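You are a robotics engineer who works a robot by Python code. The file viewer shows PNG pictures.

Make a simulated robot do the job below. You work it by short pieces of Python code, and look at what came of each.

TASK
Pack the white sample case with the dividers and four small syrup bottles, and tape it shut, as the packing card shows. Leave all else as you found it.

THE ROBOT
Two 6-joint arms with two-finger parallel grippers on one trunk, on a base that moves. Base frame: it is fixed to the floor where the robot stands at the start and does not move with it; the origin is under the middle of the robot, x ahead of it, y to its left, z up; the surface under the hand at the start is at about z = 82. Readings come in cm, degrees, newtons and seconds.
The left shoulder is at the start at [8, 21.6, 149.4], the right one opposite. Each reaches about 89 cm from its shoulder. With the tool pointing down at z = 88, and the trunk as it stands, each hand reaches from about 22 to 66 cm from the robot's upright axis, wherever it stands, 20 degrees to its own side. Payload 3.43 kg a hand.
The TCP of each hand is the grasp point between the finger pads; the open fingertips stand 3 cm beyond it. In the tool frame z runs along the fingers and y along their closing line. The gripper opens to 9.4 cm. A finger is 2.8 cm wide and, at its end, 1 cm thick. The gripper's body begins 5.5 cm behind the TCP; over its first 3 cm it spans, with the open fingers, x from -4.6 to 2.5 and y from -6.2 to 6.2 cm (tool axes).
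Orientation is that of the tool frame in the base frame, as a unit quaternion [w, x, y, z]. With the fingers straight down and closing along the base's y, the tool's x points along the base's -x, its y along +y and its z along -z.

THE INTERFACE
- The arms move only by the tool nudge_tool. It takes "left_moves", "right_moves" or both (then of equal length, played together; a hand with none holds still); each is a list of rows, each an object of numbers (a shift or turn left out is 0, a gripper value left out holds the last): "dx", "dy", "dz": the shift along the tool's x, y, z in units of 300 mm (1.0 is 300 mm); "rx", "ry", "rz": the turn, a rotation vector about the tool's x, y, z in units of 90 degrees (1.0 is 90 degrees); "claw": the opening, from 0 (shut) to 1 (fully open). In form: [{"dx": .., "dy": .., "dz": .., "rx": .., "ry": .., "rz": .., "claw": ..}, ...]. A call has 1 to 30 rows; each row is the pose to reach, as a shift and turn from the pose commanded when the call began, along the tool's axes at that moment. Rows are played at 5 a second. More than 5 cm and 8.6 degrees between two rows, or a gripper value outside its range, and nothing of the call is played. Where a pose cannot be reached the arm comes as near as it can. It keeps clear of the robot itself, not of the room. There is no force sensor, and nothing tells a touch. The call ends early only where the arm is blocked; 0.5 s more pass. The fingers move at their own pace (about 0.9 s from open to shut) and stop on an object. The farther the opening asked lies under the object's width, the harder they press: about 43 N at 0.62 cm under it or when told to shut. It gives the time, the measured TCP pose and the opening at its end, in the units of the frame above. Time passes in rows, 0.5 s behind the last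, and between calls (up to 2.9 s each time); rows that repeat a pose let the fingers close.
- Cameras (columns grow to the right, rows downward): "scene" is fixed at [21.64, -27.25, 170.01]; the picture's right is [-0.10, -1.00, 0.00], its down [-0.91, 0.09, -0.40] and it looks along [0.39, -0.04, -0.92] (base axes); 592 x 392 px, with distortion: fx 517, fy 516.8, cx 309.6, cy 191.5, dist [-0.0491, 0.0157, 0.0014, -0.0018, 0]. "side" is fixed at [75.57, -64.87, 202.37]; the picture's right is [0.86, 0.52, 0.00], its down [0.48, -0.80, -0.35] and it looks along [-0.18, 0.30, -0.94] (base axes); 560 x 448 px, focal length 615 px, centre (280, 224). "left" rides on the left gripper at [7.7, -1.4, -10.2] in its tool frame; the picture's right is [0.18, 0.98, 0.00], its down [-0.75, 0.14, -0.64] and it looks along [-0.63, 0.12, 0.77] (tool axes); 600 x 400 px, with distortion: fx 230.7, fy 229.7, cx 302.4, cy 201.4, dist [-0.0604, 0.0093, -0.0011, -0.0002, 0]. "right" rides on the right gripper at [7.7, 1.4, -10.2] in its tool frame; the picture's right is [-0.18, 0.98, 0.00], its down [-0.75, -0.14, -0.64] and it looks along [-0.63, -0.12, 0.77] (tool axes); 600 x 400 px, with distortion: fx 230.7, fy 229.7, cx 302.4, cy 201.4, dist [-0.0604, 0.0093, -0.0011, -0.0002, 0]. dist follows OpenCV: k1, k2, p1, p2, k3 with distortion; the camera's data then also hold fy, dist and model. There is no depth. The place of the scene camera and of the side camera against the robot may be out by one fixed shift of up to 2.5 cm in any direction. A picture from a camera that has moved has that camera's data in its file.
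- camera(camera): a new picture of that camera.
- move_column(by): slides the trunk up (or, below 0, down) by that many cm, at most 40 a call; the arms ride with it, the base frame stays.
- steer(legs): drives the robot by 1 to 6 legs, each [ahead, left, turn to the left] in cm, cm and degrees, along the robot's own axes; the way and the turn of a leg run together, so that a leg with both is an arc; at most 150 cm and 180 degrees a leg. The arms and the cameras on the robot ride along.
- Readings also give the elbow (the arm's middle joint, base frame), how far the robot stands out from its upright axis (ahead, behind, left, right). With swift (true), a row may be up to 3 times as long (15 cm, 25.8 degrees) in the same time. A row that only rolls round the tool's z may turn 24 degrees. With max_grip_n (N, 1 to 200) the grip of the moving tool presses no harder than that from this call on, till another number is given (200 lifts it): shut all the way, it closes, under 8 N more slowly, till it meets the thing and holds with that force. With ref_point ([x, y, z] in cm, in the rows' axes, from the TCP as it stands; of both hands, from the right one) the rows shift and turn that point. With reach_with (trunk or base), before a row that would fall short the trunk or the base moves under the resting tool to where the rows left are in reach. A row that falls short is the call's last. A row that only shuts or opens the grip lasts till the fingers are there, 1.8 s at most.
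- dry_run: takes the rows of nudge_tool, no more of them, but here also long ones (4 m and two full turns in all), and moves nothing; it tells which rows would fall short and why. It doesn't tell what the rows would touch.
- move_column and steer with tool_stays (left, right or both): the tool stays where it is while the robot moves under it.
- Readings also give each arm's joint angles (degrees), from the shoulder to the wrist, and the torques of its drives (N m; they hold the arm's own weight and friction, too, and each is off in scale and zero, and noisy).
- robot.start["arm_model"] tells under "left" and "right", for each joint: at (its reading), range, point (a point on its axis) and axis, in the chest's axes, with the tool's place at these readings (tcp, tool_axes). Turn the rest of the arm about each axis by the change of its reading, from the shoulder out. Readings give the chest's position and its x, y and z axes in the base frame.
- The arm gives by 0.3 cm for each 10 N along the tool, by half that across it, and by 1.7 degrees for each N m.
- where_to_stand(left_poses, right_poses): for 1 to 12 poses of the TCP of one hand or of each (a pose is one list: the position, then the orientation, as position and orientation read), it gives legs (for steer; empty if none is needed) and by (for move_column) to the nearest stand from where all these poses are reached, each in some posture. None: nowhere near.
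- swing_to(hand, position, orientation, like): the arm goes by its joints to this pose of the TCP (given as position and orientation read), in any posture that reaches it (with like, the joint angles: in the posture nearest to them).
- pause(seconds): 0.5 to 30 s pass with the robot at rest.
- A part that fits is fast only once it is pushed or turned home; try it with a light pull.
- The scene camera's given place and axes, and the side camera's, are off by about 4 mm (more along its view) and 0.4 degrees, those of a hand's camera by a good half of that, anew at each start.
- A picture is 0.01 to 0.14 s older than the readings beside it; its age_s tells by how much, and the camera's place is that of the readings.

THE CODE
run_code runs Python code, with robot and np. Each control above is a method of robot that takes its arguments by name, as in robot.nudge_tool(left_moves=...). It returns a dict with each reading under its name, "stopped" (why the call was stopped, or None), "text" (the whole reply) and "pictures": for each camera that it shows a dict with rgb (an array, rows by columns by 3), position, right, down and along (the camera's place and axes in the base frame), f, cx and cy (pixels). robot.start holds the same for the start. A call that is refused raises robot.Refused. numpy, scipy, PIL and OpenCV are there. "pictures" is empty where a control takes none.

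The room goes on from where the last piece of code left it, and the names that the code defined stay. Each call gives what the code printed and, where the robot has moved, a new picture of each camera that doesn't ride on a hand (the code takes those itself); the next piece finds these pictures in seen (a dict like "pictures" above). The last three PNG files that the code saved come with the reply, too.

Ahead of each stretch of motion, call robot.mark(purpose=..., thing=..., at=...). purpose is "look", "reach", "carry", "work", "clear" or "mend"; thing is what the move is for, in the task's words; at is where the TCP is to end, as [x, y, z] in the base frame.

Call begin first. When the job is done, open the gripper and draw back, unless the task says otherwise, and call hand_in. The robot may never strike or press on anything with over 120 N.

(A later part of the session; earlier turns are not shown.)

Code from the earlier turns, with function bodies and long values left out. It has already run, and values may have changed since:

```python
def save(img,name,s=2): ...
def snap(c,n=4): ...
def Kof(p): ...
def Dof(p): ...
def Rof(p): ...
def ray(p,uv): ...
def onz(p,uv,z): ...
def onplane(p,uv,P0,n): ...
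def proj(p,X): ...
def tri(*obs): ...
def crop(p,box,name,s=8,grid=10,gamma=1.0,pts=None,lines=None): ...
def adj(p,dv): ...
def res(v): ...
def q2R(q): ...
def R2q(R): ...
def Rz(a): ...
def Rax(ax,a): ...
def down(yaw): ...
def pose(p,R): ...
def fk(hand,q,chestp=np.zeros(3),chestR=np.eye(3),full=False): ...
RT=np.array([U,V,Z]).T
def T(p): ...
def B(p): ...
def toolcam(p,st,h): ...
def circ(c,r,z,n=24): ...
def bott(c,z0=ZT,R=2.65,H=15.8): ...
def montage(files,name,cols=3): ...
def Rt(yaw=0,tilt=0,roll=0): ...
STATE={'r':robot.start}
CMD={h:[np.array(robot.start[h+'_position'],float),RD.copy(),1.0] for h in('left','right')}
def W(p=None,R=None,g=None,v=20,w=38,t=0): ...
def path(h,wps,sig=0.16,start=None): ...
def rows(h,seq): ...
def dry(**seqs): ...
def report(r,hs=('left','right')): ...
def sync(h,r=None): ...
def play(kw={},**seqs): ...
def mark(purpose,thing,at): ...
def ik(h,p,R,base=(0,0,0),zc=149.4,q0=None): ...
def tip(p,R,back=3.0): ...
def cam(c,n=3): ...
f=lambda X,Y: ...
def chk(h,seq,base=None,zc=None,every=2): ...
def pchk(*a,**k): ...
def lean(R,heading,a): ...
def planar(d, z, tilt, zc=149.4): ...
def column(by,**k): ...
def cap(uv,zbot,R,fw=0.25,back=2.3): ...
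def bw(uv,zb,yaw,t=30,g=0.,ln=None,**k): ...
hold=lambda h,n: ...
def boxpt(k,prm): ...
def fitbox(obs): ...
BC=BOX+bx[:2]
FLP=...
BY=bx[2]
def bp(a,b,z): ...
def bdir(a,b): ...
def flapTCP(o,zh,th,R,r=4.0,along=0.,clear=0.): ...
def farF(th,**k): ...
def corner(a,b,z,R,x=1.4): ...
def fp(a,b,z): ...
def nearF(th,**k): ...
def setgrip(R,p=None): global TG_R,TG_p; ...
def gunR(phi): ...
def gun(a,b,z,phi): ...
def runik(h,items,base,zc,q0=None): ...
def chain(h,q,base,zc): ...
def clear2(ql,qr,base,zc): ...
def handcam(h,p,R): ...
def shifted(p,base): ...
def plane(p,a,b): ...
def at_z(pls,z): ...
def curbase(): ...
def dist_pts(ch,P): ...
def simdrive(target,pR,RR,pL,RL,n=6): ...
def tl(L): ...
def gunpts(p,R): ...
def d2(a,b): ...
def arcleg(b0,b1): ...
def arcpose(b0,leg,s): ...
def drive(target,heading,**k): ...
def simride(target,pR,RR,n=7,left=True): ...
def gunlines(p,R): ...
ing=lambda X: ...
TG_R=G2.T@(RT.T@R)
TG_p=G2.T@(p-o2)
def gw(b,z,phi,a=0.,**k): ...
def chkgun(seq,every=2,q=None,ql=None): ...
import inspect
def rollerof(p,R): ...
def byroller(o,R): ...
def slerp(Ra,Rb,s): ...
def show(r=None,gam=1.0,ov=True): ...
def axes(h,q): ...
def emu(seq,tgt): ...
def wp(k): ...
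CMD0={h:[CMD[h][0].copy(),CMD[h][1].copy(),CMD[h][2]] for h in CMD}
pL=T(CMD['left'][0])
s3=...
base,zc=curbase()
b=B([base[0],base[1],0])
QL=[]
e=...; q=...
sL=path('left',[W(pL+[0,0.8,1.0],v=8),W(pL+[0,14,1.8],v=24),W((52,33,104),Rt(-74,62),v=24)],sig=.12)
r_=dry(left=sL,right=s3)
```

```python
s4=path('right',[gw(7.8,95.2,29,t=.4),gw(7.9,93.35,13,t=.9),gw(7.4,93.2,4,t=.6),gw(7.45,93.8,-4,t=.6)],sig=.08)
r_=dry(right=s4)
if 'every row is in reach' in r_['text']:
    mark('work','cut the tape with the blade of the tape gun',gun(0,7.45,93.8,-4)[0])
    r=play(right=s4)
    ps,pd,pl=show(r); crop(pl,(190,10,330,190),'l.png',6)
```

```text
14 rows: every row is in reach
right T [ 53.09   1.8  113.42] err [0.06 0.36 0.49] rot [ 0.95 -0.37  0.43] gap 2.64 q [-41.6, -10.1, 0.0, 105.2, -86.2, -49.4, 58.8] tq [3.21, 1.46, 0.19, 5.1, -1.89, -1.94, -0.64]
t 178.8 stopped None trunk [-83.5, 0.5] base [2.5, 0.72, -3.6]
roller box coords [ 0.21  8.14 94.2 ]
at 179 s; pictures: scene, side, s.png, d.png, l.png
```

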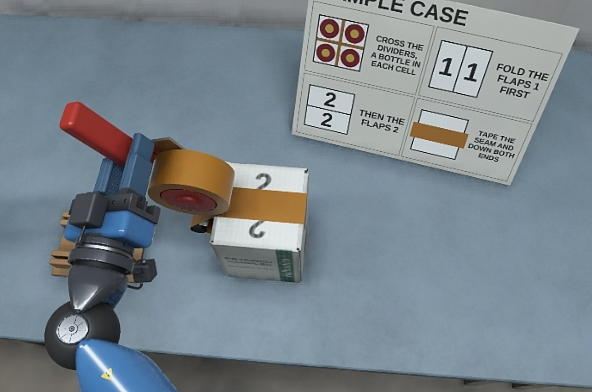

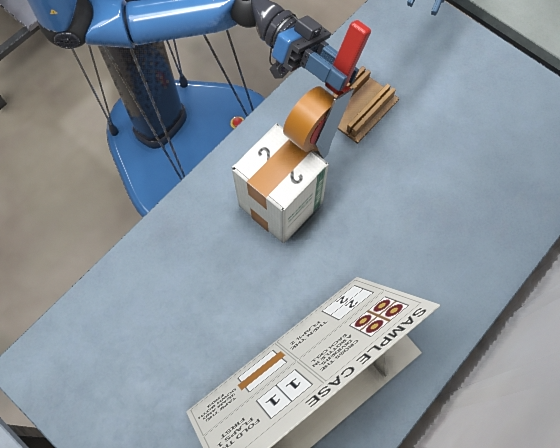

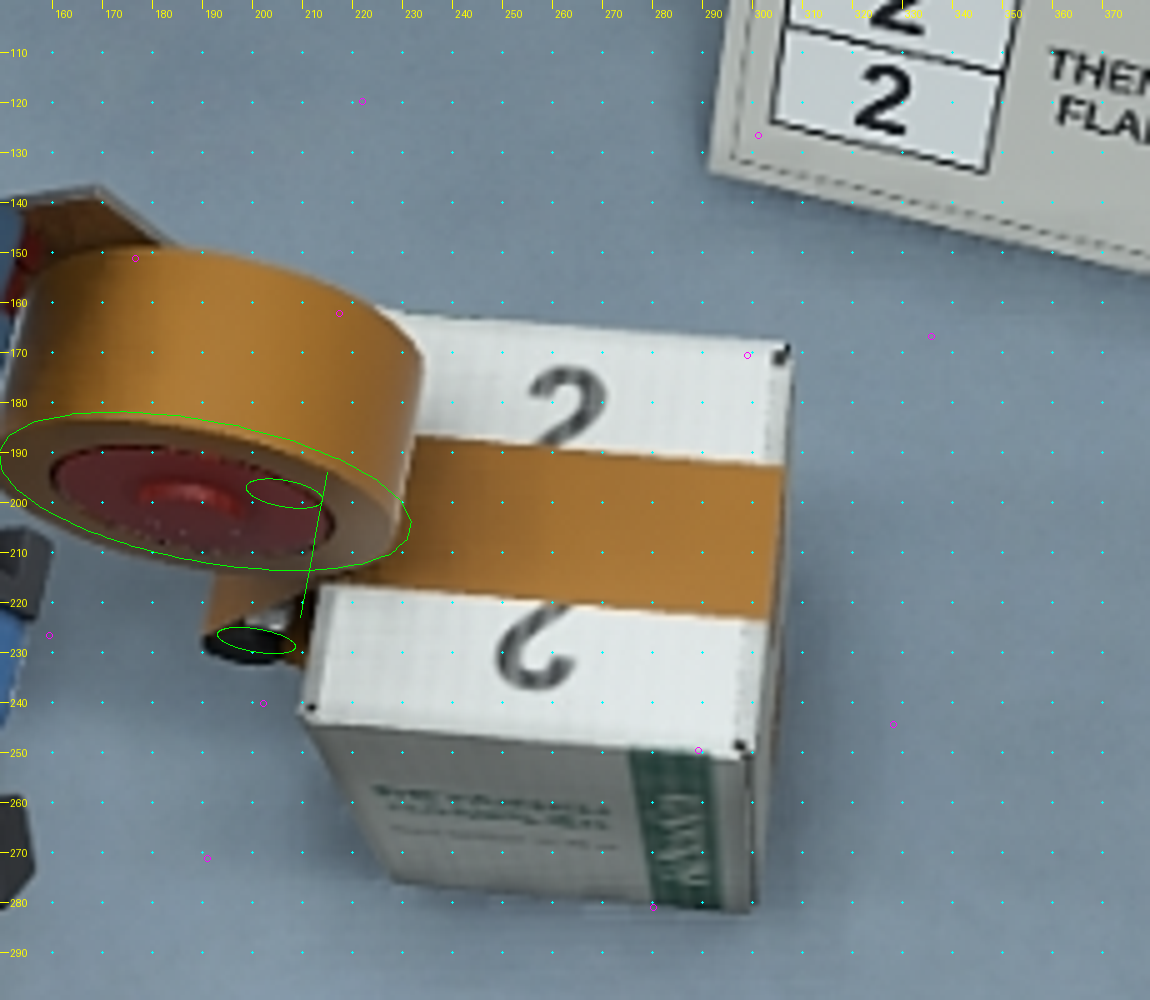

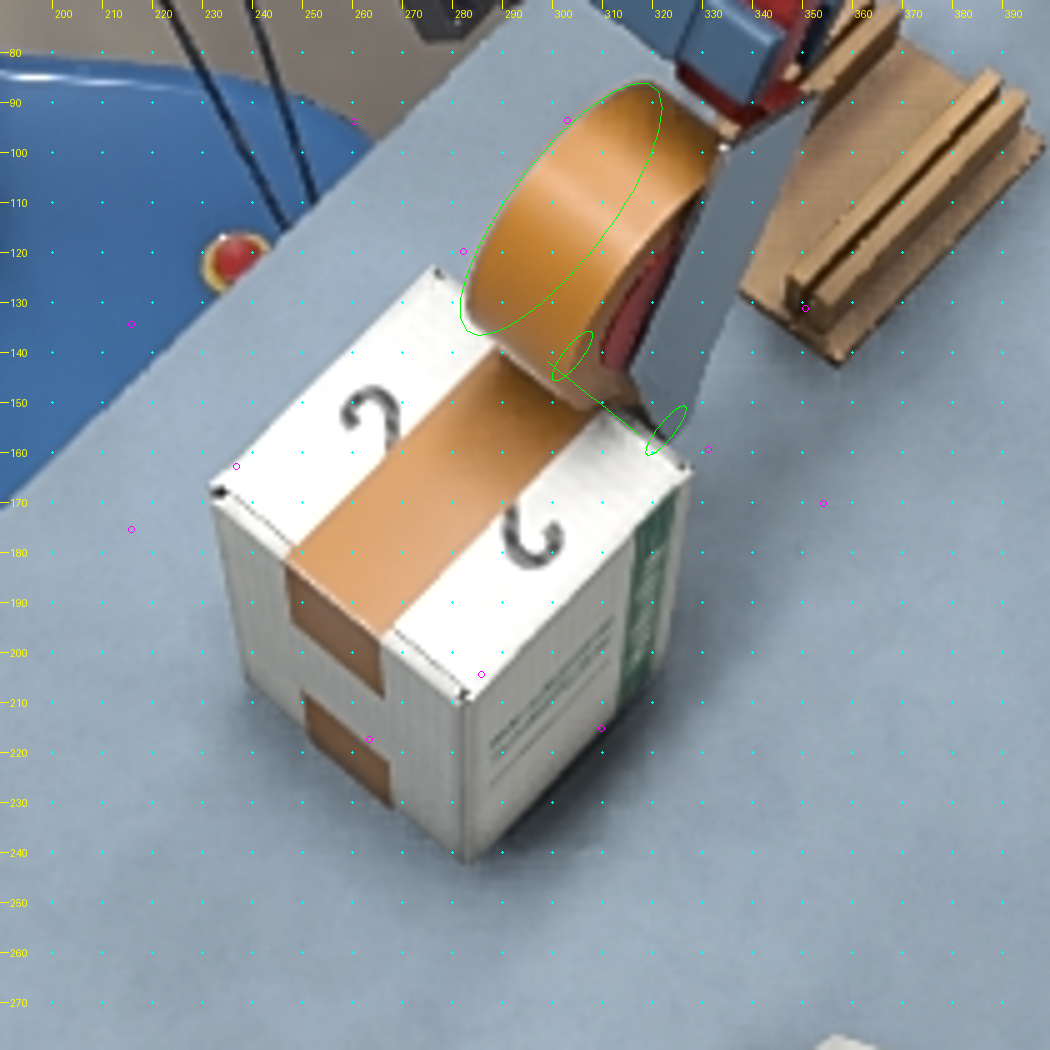

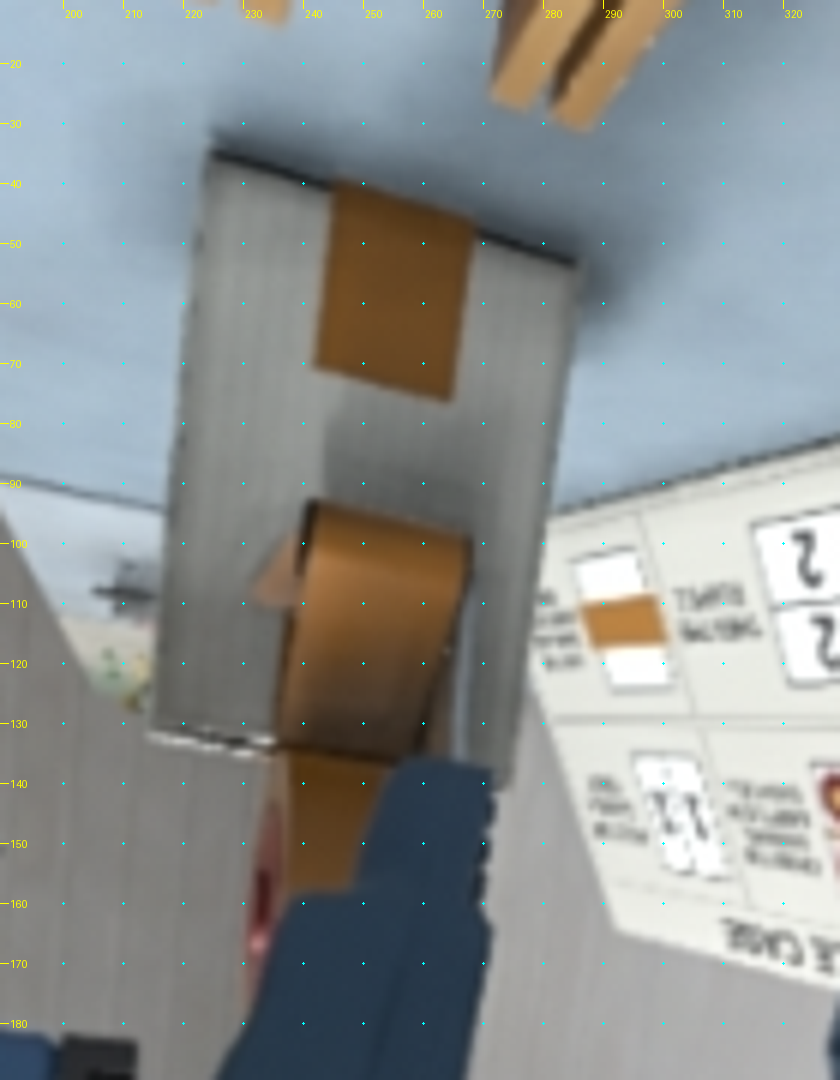

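```python
ps=cam('scene',12); pd=cam('side',12); pl=cam('left',12)
crop(ps,(180,200,230,250),'s.png',20,gamma=.7); crop(pd,(285,90,360,175),'d.png',12,gamma=.9); crop(pl,(215,80,285,150),'l.png',14,gamma=.7)
```

```text
at 179 s; pictures: s.png, d.png, l.png
```

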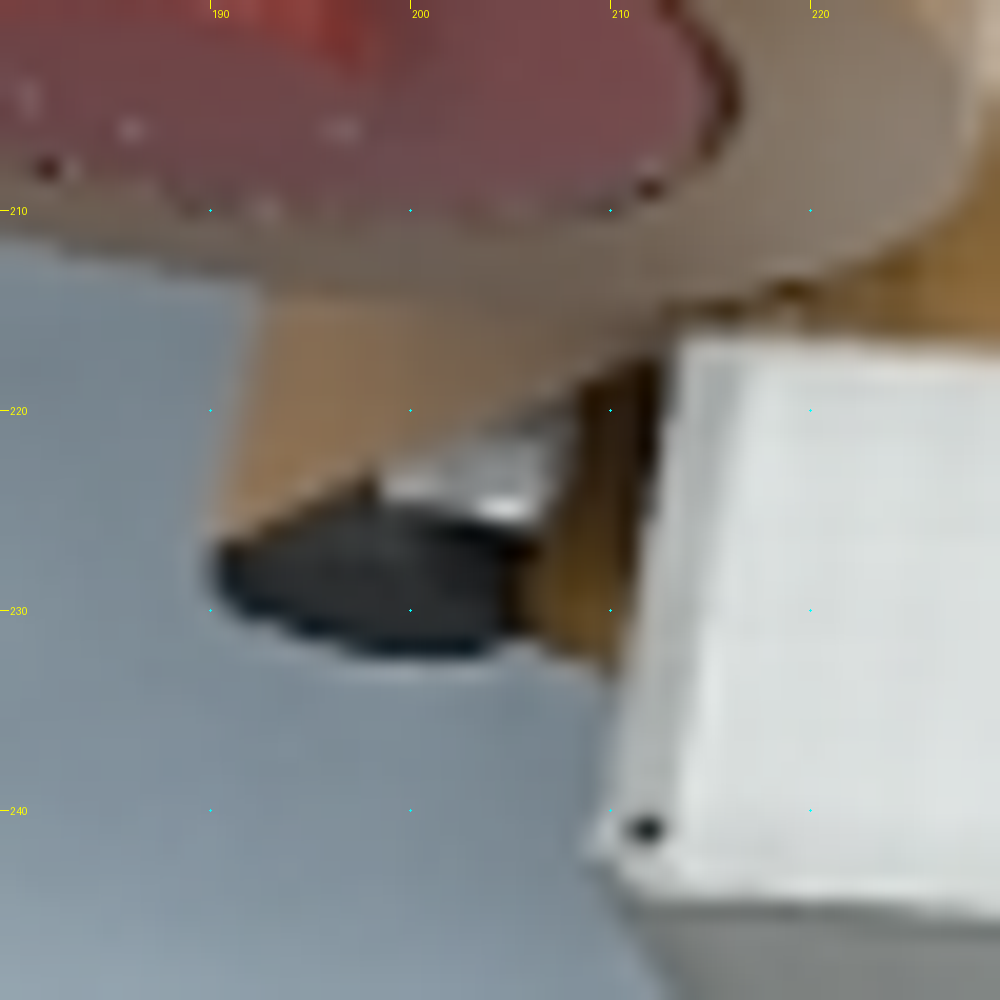

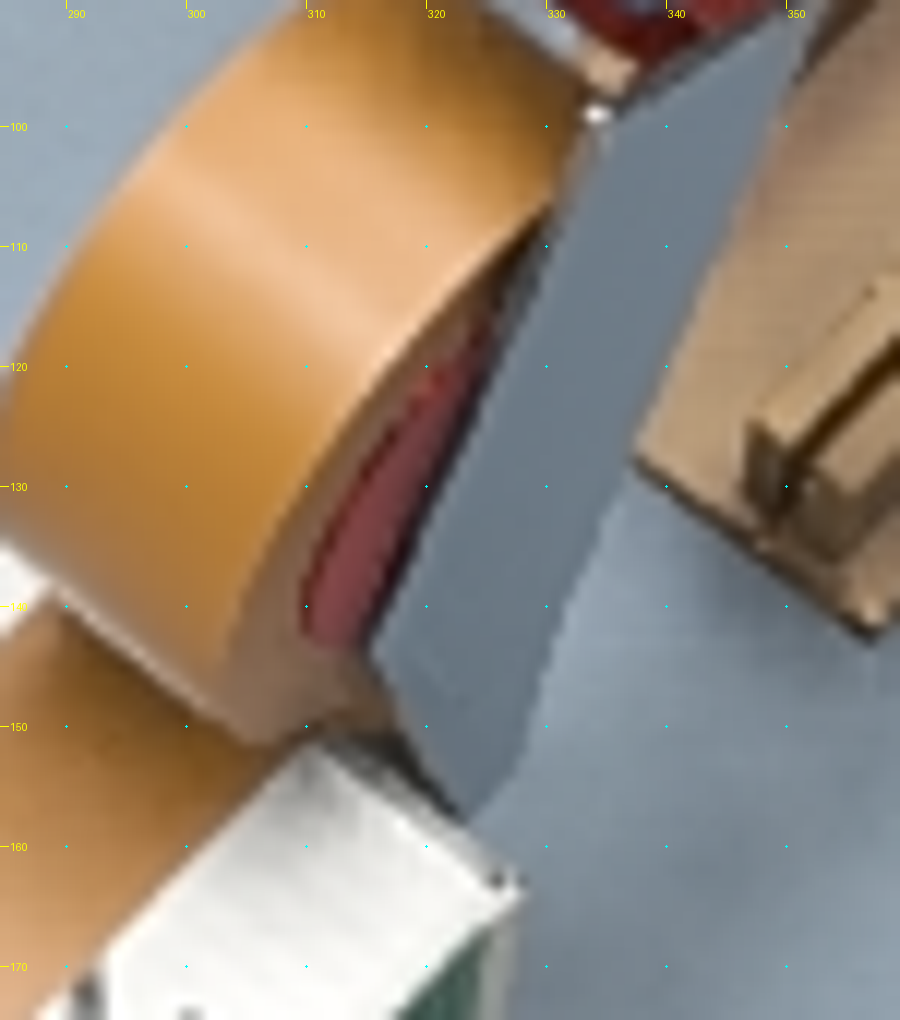

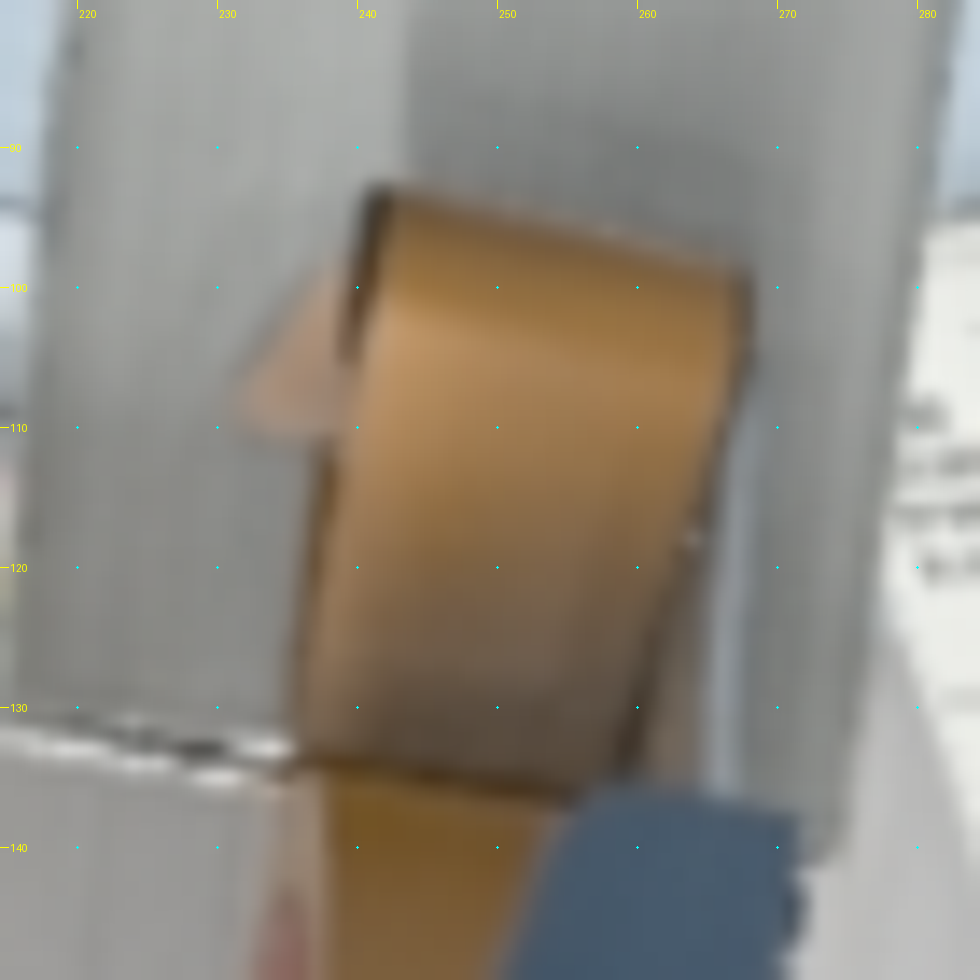

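```python
r=STATE['r']; Rr=q2R(r['right_orientation']); pr_=T(r['right_position'])
G=(RT.T@Rr)@TG_R.T; o=pr_-G@TG_p
print('phi',np.degrees(np.arctan2(G[1,2],G[2,2])),o)
for uv in[(315.3,144),(334.5,100),(323,157.5),(327.5,153.5),(337,129),(351,93)]:
    print(uv,[np.round(G.T@(T(onplane(pd,uv,B(o+G@[0,y,0]),B(G[:,1])))-o),2) for y in(-2.6,-2.9)])
def toB(P):
    d=np.array(P)[:2]-np.array(BC); c,s=np.cos(np.radians(BY)),np.sin(np.radians(BY)); return np.round([c*d[0]+s*d[1],-s*d[0]+c*d[1],P[2]],2)
for a_,b_ in[((211.9,240.9),(277.2,124.3)),((297.6,248.6),(233.3,168.0)),((305.8,170.8),(282.3,208.6))]:
    X=tri([(ps,a_),(pd,b_)]) if True else None
    print(X)
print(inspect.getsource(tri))
```

```text
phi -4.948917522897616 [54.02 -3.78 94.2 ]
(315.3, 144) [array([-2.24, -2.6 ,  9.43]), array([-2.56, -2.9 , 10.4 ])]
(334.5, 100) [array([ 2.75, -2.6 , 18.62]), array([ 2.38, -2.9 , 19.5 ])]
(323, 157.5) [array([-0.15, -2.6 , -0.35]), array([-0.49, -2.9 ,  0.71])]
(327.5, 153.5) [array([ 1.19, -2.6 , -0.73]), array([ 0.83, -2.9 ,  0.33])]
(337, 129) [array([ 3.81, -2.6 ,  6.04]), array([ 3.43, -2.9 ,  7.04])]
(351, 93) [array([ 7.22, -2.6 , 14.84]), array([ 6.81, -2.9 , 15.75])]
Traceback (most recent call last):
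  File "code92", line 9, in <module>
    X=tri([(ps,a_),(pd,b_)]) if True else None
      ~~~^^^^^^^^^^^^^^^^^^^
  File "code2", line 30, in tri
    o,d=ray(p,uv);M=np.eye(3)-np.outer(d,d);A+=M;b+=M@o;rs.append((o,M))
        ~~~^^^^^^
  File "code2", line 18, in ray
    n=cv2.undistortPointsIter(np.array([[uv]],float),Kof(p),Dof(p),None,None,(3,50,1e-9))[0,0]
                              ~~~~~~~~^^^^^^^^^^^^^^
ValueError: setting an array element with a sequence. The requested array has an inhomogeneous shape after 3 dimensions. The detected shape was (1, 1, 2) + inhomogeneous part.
at 179 s; pictures: none, as the robot has not moved
```

```python
ps=cam('scene',12); pd=cam('side',12)
def dark(p,uv,rad=2):
    x,y=int(round(uv[0])),int(round(uv[1])); a=p['rgb'][y-rad:y+rad+1,x-rad:x+rad+1].mean(2); w=np.clip(np.percentile(a,45)-a,0,None)**1.5
    Y,X=np.mgrid[y-rad:y+rad+1,x-rad:x+rad+1]; return np.array([(w*X).sum(),(w*Y).sum()])/w.sum()
for a_,b_ in[((211.9,240.9),(277.2,124.3)),((297.6,248.6),(233.3,168.0)),((305.8,170.8),(282.3,208.6))]:
    ua,ub=dark(ps,a_),dark(pd,b_); print(ua,ub,toB(T(onz(ps,ua,100.3))),toB(T(onz(pd,ub,100.3))))
print([toB(T(x)) for x in FLP])
GL=gunlines(pr_,Rr)
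band=[B(o+np.array([[1.0,y,.66],[-4.5,y,9.1]])@G.T) for y in(2.4,)]
crop(ps,(140,170,240,250),'s.png',11,gamma=.7,lines=GL+band,pts=np.array([fp(-2.4,5.1,z) for z in(100.3,95.8,93.2)]))
crop(pl,(215,80,285,150),'l.png',14,gamma=.7,lines=GL+band,pts=np.array([fp(a,5.1,z) for z in(100.3,95.8,93.2) for a in(-6.38,-2.4,2.4,6.38)]))
```

```text
[211.39 241.17] [277.21 123.99] [ -6.     4.81 100.3 ] [ -6.22   4.86 100.3 ]
[298.22 249.65] [233.44 168.03] [ -5.93  -7.33 100.3 ] [ -5.85  -7.25 100.3 ]
[306.08 170.51] [282.35 209.44] [  6.21  -7.09 100.3 ] [  6.23  -7.16 100.3 ]
[array([ 11.4 ,   5.81, 103.83]), array([ 11.4 ,  -5.83, 104.  ]), array([  5.79,  11.48, 103.49]), array([ -5.74,  11.35, 103.7 ]), array([  5.73, -11.39, 103.49]), array([ -5.8 , -11.37, 103.64]), array([-11.37,   5.86, 103.97]), array([-11.4 ,  -5.71, 104.02]), array([  6.11,   6.1 , 100.44]), array([  6.03,  -6.05, 100.4 ]), array([ -6.06,   6.05, 100.5 ]), array([ -6.09,  -6.1 , 100.39])]
at 179 s; pictures: s.png, l.png
```

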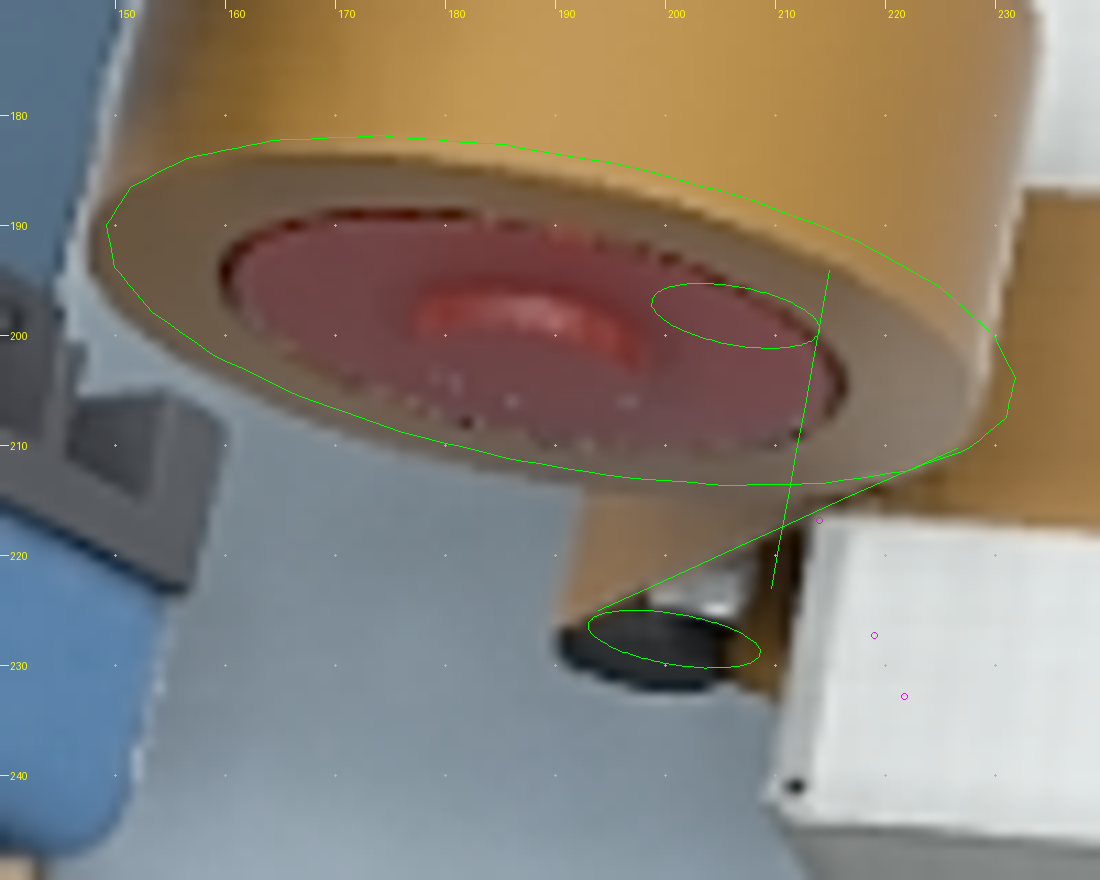

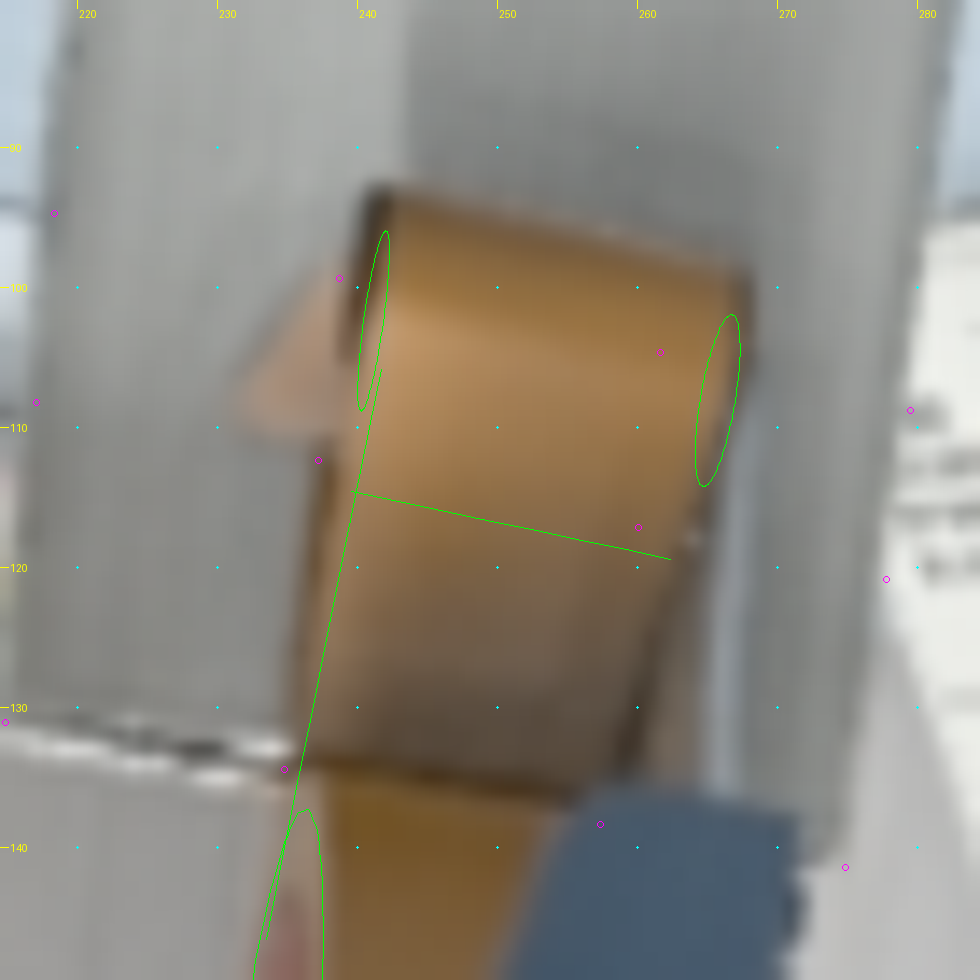

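```python
s5=path('right',[gw(8.0,94.6,2,t=.4),gw(7.9,96.4,16,t=.7)],sig=.1)
mark('mend','cut the tape: lift the tape gun off the edge of the case',gun(0,7.9,96.4,16)[0])
r=play(right=s5)
def show2(sb=(150,165,240,250),lb=(205,70,295,160)):
    r=STATE['r']; ps=cam('scene',10); pl=cam('left',10); pd=cam('side',10)
    Rr=q2R(r['right_orientation']); pr_=T(r['right_position']); G=(RT.T@Rr)@TG_R.T; o=pr_-G@TG_p
    print('roller',toB(o)-[.05,.1,0],'phi',np.degrees(np.arctan2(G[1,2],G[2,2])))
    GL=gunlines(pr_,Rr)
    crop(ps,sb,'s.png',11,gamma=.7,lines=GL); crop(pl,lb,'l.png',11,gamma=.7); crop(pd,(220,70,380,250),'d.png',6,lines=GL)
    return ps,pd,pl
ps,pd,pl=show2()
```

```text
right T [ 53.35   7.92 112.13] err [ 0.13 -0.15 -0.24] rot [-0.84 -0.4   0.33] gap 2.64 q [-48.6, -2.2, 0.0, 95.5, -88.3, -56.3, 39.7] tq [0.29, 7.89, 0.14, 7.76, -2.35, 0.16, -0.14]
t 180.7 stopped None trunk [-83.5, 0.5] base [2.5, 0.72, -3.6]
roller [ 0.32  7.53 96.35] phi 16.833907613368954
at 181 s; pictures: scene, side, s.png, l.png, d.png
```

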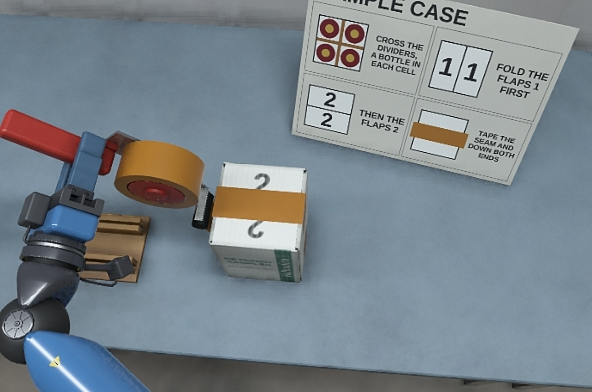

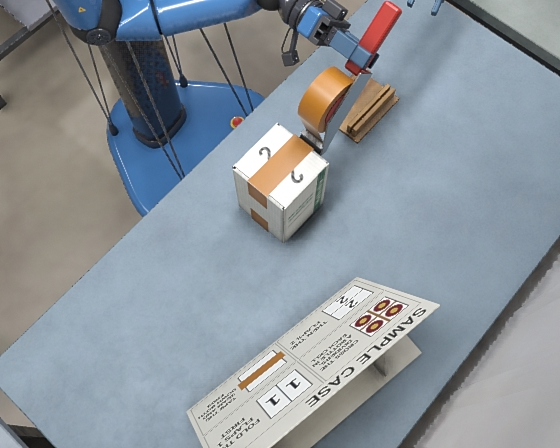

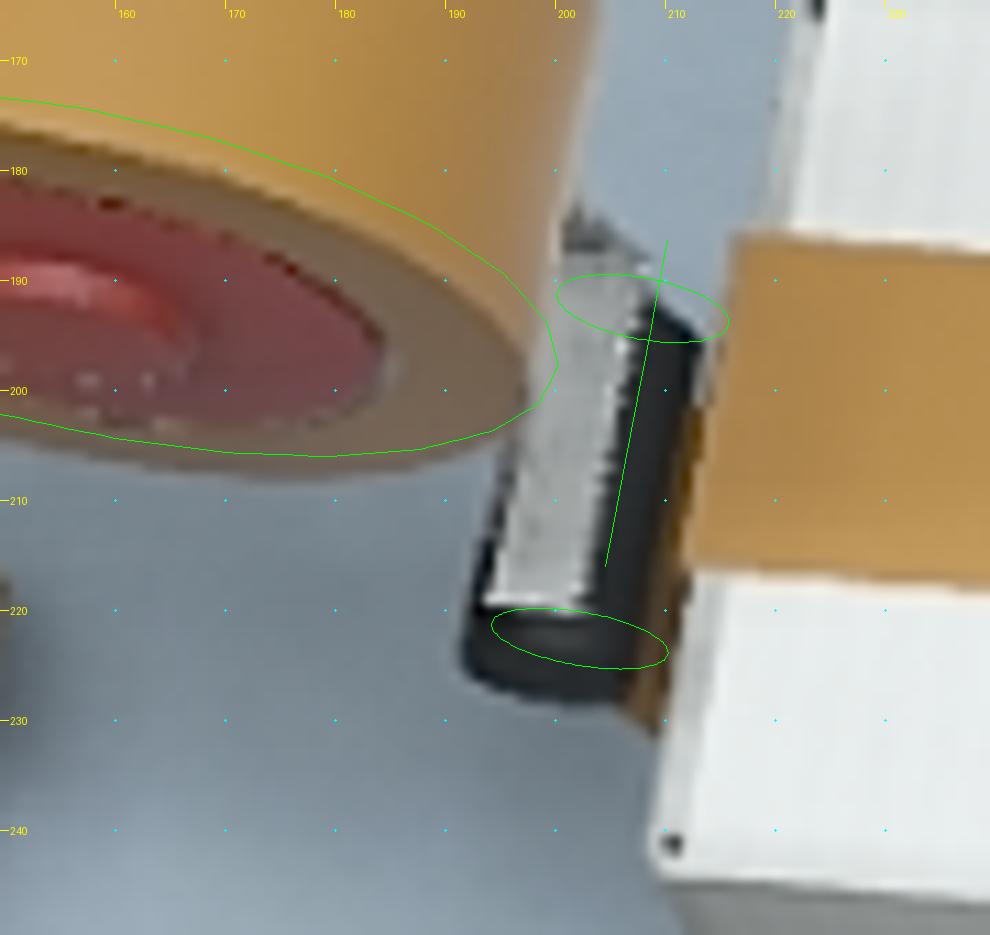

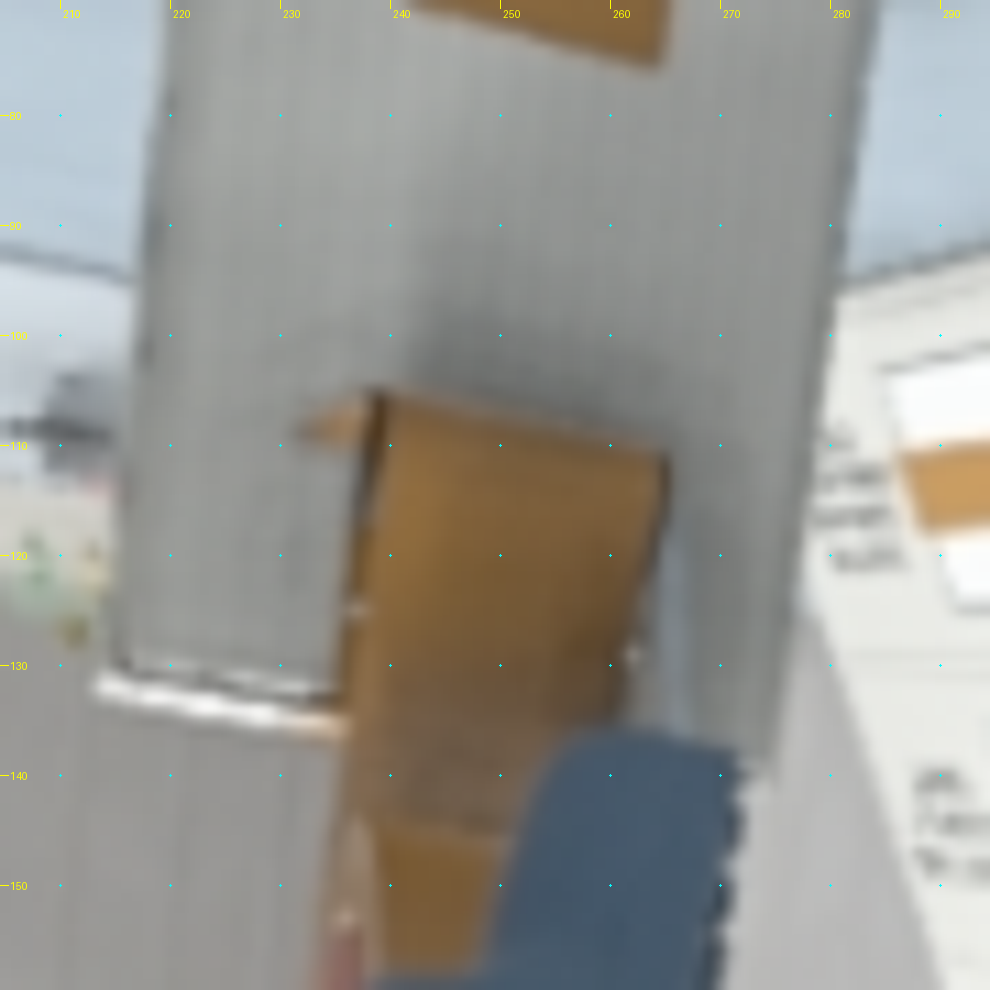

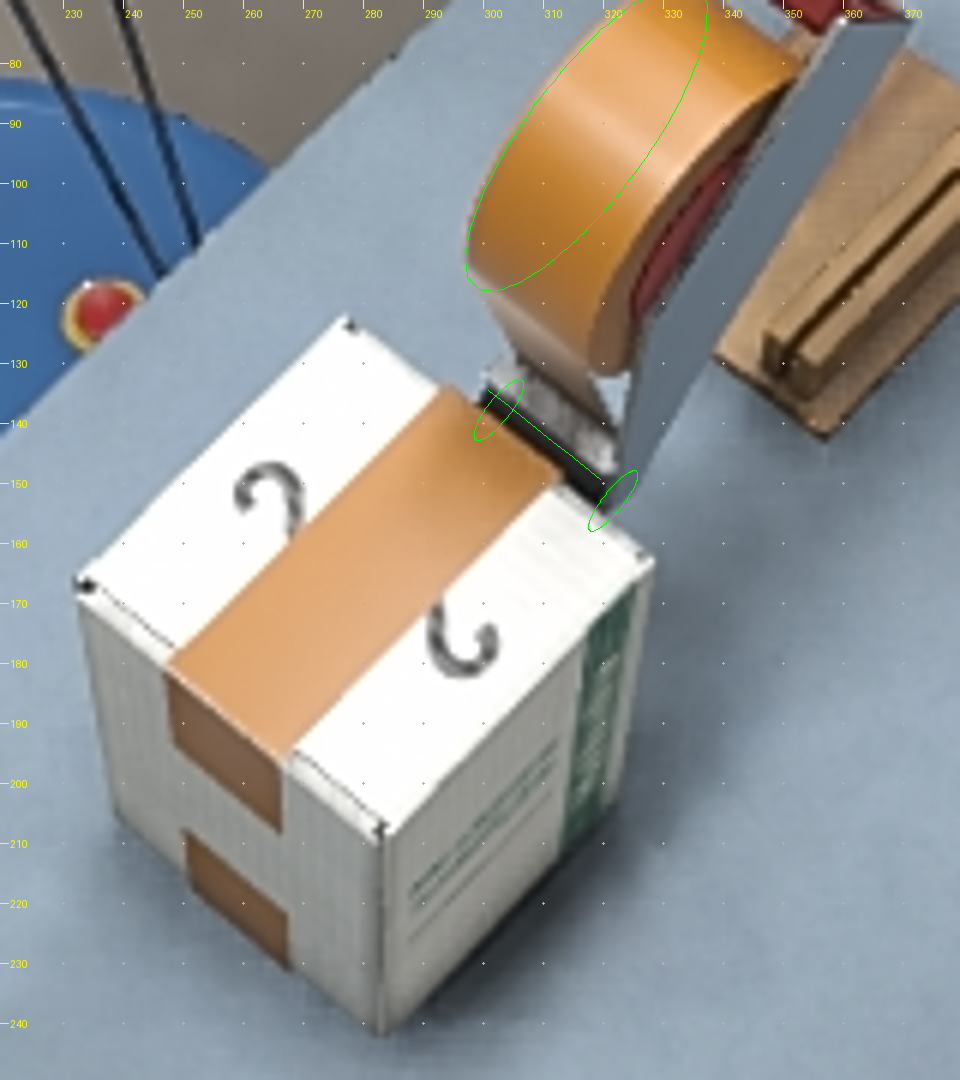

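```python
from scipy.optimize import least_squares
r=STATE['r']; Rr=q2R(r['right_orientation']); pr_=T(r['right_position']); G=(RT.T@Rr)@TG_R.T; o=pr_-G@TG_p
crop(pd,(290,120,335,165),'d.png',22,gamma=.8)
crop(ps,(105,130,220,235),'s.png',9,gamma=.8,lines=gunlines(pr_,Rr))
C=[]
for a_,b_ in[((210.5,241.2),(277.6,123.7)),((297,249.3),(233.8,167.0)),((305.2,170.5),(282.8,208.3))]:
    ua,ub=dark(ps,a_),dark(pd,b_); print(ua,ub,toB(T(onz(ps,ua,100.4))),toB(T(onz(pd,ub,100.4))))
```

```text
[209.5  241.14] [278.26 123.6 ] [ -6.05   5.05 100.4 ] [ -6.09   5.01 100.4 ]
[296.71 249.21] [233.66 167.2 ] [ -5.92  -7.12 100.4 ] [ -5.89  -7.13 100.4 ]
[304.58 170.73] [283.17 208.58] [  6.11  -6.88 100.4 ] [  6.25  -6.97 100.4 ]
at 181 s; pictures: d.png, s.png
```

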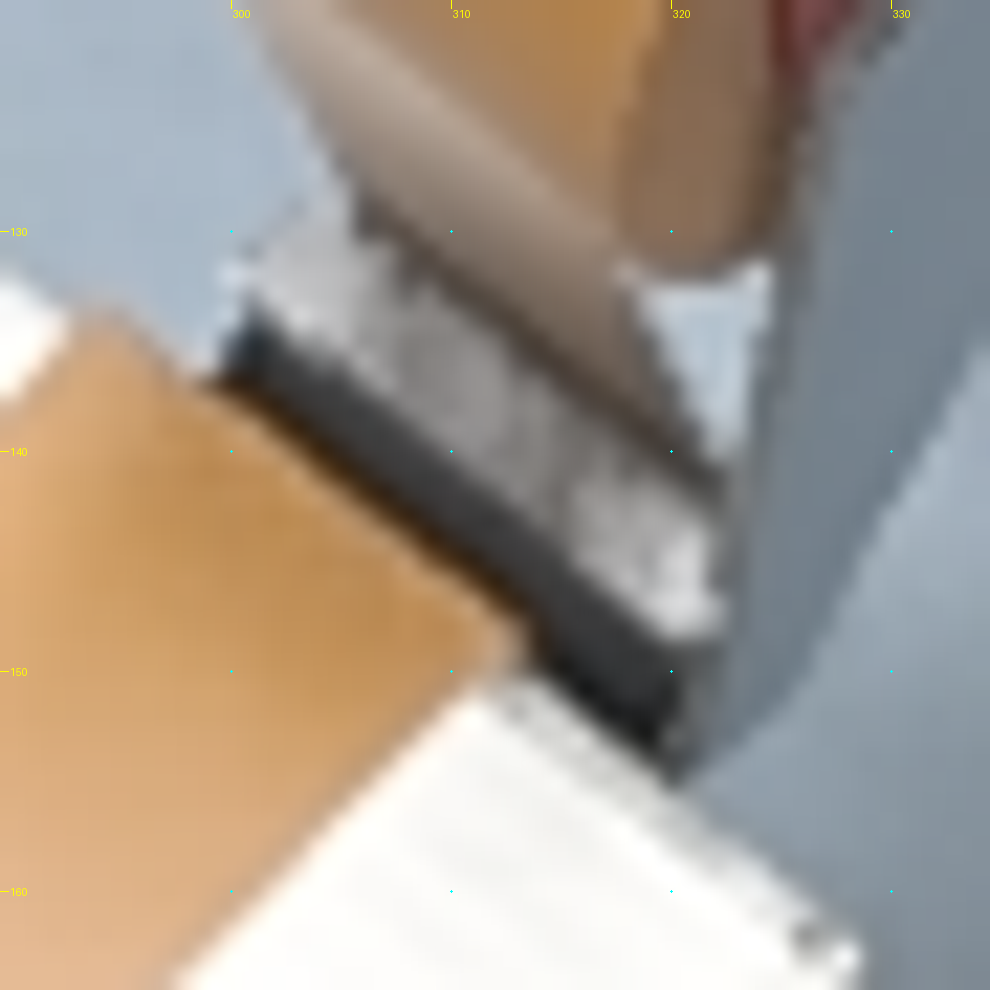

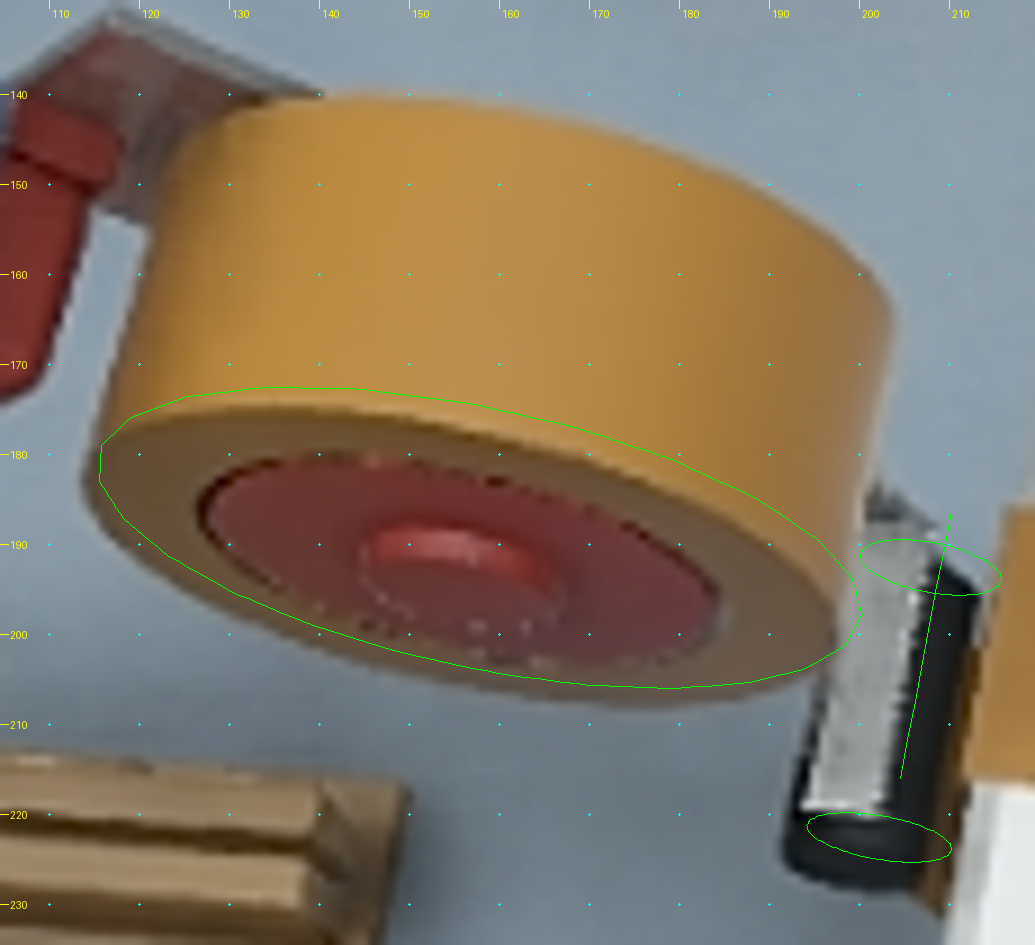

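```python
Xn,e1=tri((ps,(202.5,219.5)),(pd,(299.9,132.4))); Xf,e2=tri((ps,(208.3,188.3)),(pd,(320.2,148.3)))
print(toB(T(Xn)),e1,toB(T(Xf)),e2, G.T@(T(Xn)-o), G.T@(T(Xf)-o))
for d in([-.38,.33,-.27],[-.4,.35,0],[-.3,.4,-.4]):
    oo=o+np.array(d); 
    print(d,'blade',np.round(proj(ps,B(oo+G@[-1.53,2.3,2.25])),1),np.round(proj(pd,B(oo+G@[-1.53,2.3,2.25])),1),np.round(proj(pd,B(oo+G@[-1.53,-2.4,2.25])),1),'roller near',np.round(proj(ps,B(oo+G@[0,2.48,0])),1),'hub',np.round(proj(ps,B(oo+G@[0,2.5,12.1])),1),'L bottom',np.round(proj(pl,B(oo+G@[0,2.48,0]-[0,0,1.2])),1))
print(np.round(proj(pl,np.array([fp(a,5.3,100.45) for a in(-6.3,6.4)])),1))
```

```text
[-2.44  7.06 98.76] [0.02, 0.02] [ 2.57  7.18 98.62] [0.04, 0.04] [-1.23  2.8   2.17] [-1.09 -2.21  2.03]
[-0.38, 0.33, -0.27] blade [202.2 218.9] [300.4 132.9] [319.1 147.7] roller near [200.  225.4] hub [155.9 193.8] L bottom [238.5 105.4]
[-0.4, 0.35, 0] blade [201.7 218.4] [300.5 132. ] [319.2 146.9] roller near [199.5 224.9] hub [155.1 193.1] L bottom [238.2 106.8]
[-0.3, 0.4, -0.4] blade [202.  218.7] [301.  133.2] [319.6 148.1] roller near [199.8 225.2] hub [155.7 193.5] L bottom [239.  104.7]
[[214.5 131.5]
 [274.7 141.9]]
at 181 s; pictures: none, as the robot has not moved
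```

```python
TG_p0=TG_p.copy(); BC_old,BY_old=np.array(BC),BY
TG_p=TG_p-G.T@np.array([-.36,.37,-.25])
c,s=np.cos(np.radians(BY)),np.sin(np.radians(BY)); BC=np.array(BC)+np.array([[c,-s],[s,c]])@[.08,-.95]; BY=-0.94; BCa=np.array(BC)
FLP=np.array([fp(a,b,100.42) for a in(-6.07,6.07) for b in(-6.07,6.07)])
print(TG_p, toB(rollerof(T(CMD['right'][0]),CMD['right'][1])), toB(rollerof(pr_,Rr)))
s6=path('right',[gw(7.45,95.9,15,t=.6),gw(7.35,95.4,8,t=.6),gw(7.35,95.75,0,t=.6),W(t=.3)],sig=.08)
r_=dry(right=s6)
if 'every row is in reach' in r_['text']:
    mark('work','cut the tape with the blade of the tape gun',gun(0,7.35,95.75,0)[0])
    r=play(right=s6)
    ps,pd,pl=show2()
```

```text
[ 6.78  0.56 18.81] [-0.29  9.32 96.16] [ 0.03  8.94 96.1 ]
12 rows: every row is in reach
right T [ 53.33   1.4  114.76] err [0.08 0.23 0.2 ] rot [ 1.12 -0.38  0.5 ] gap 2.66 q [-40.6, -10.8, 0.0, 108.3, -83.7, -47.8, 51.4] tq [2.54, 2.9, -0.13, 6.63, -2.66, -0.92, -0.75]
t 183.2 stopped None trunk [-83.5, 0.5] base [2.5, 0.72, -3.6]
roller [ 0.2   7.86 95.83] phi -1.123043488562585
at 183 s; pictures: scene, side, s.png, l.png, d.png
```

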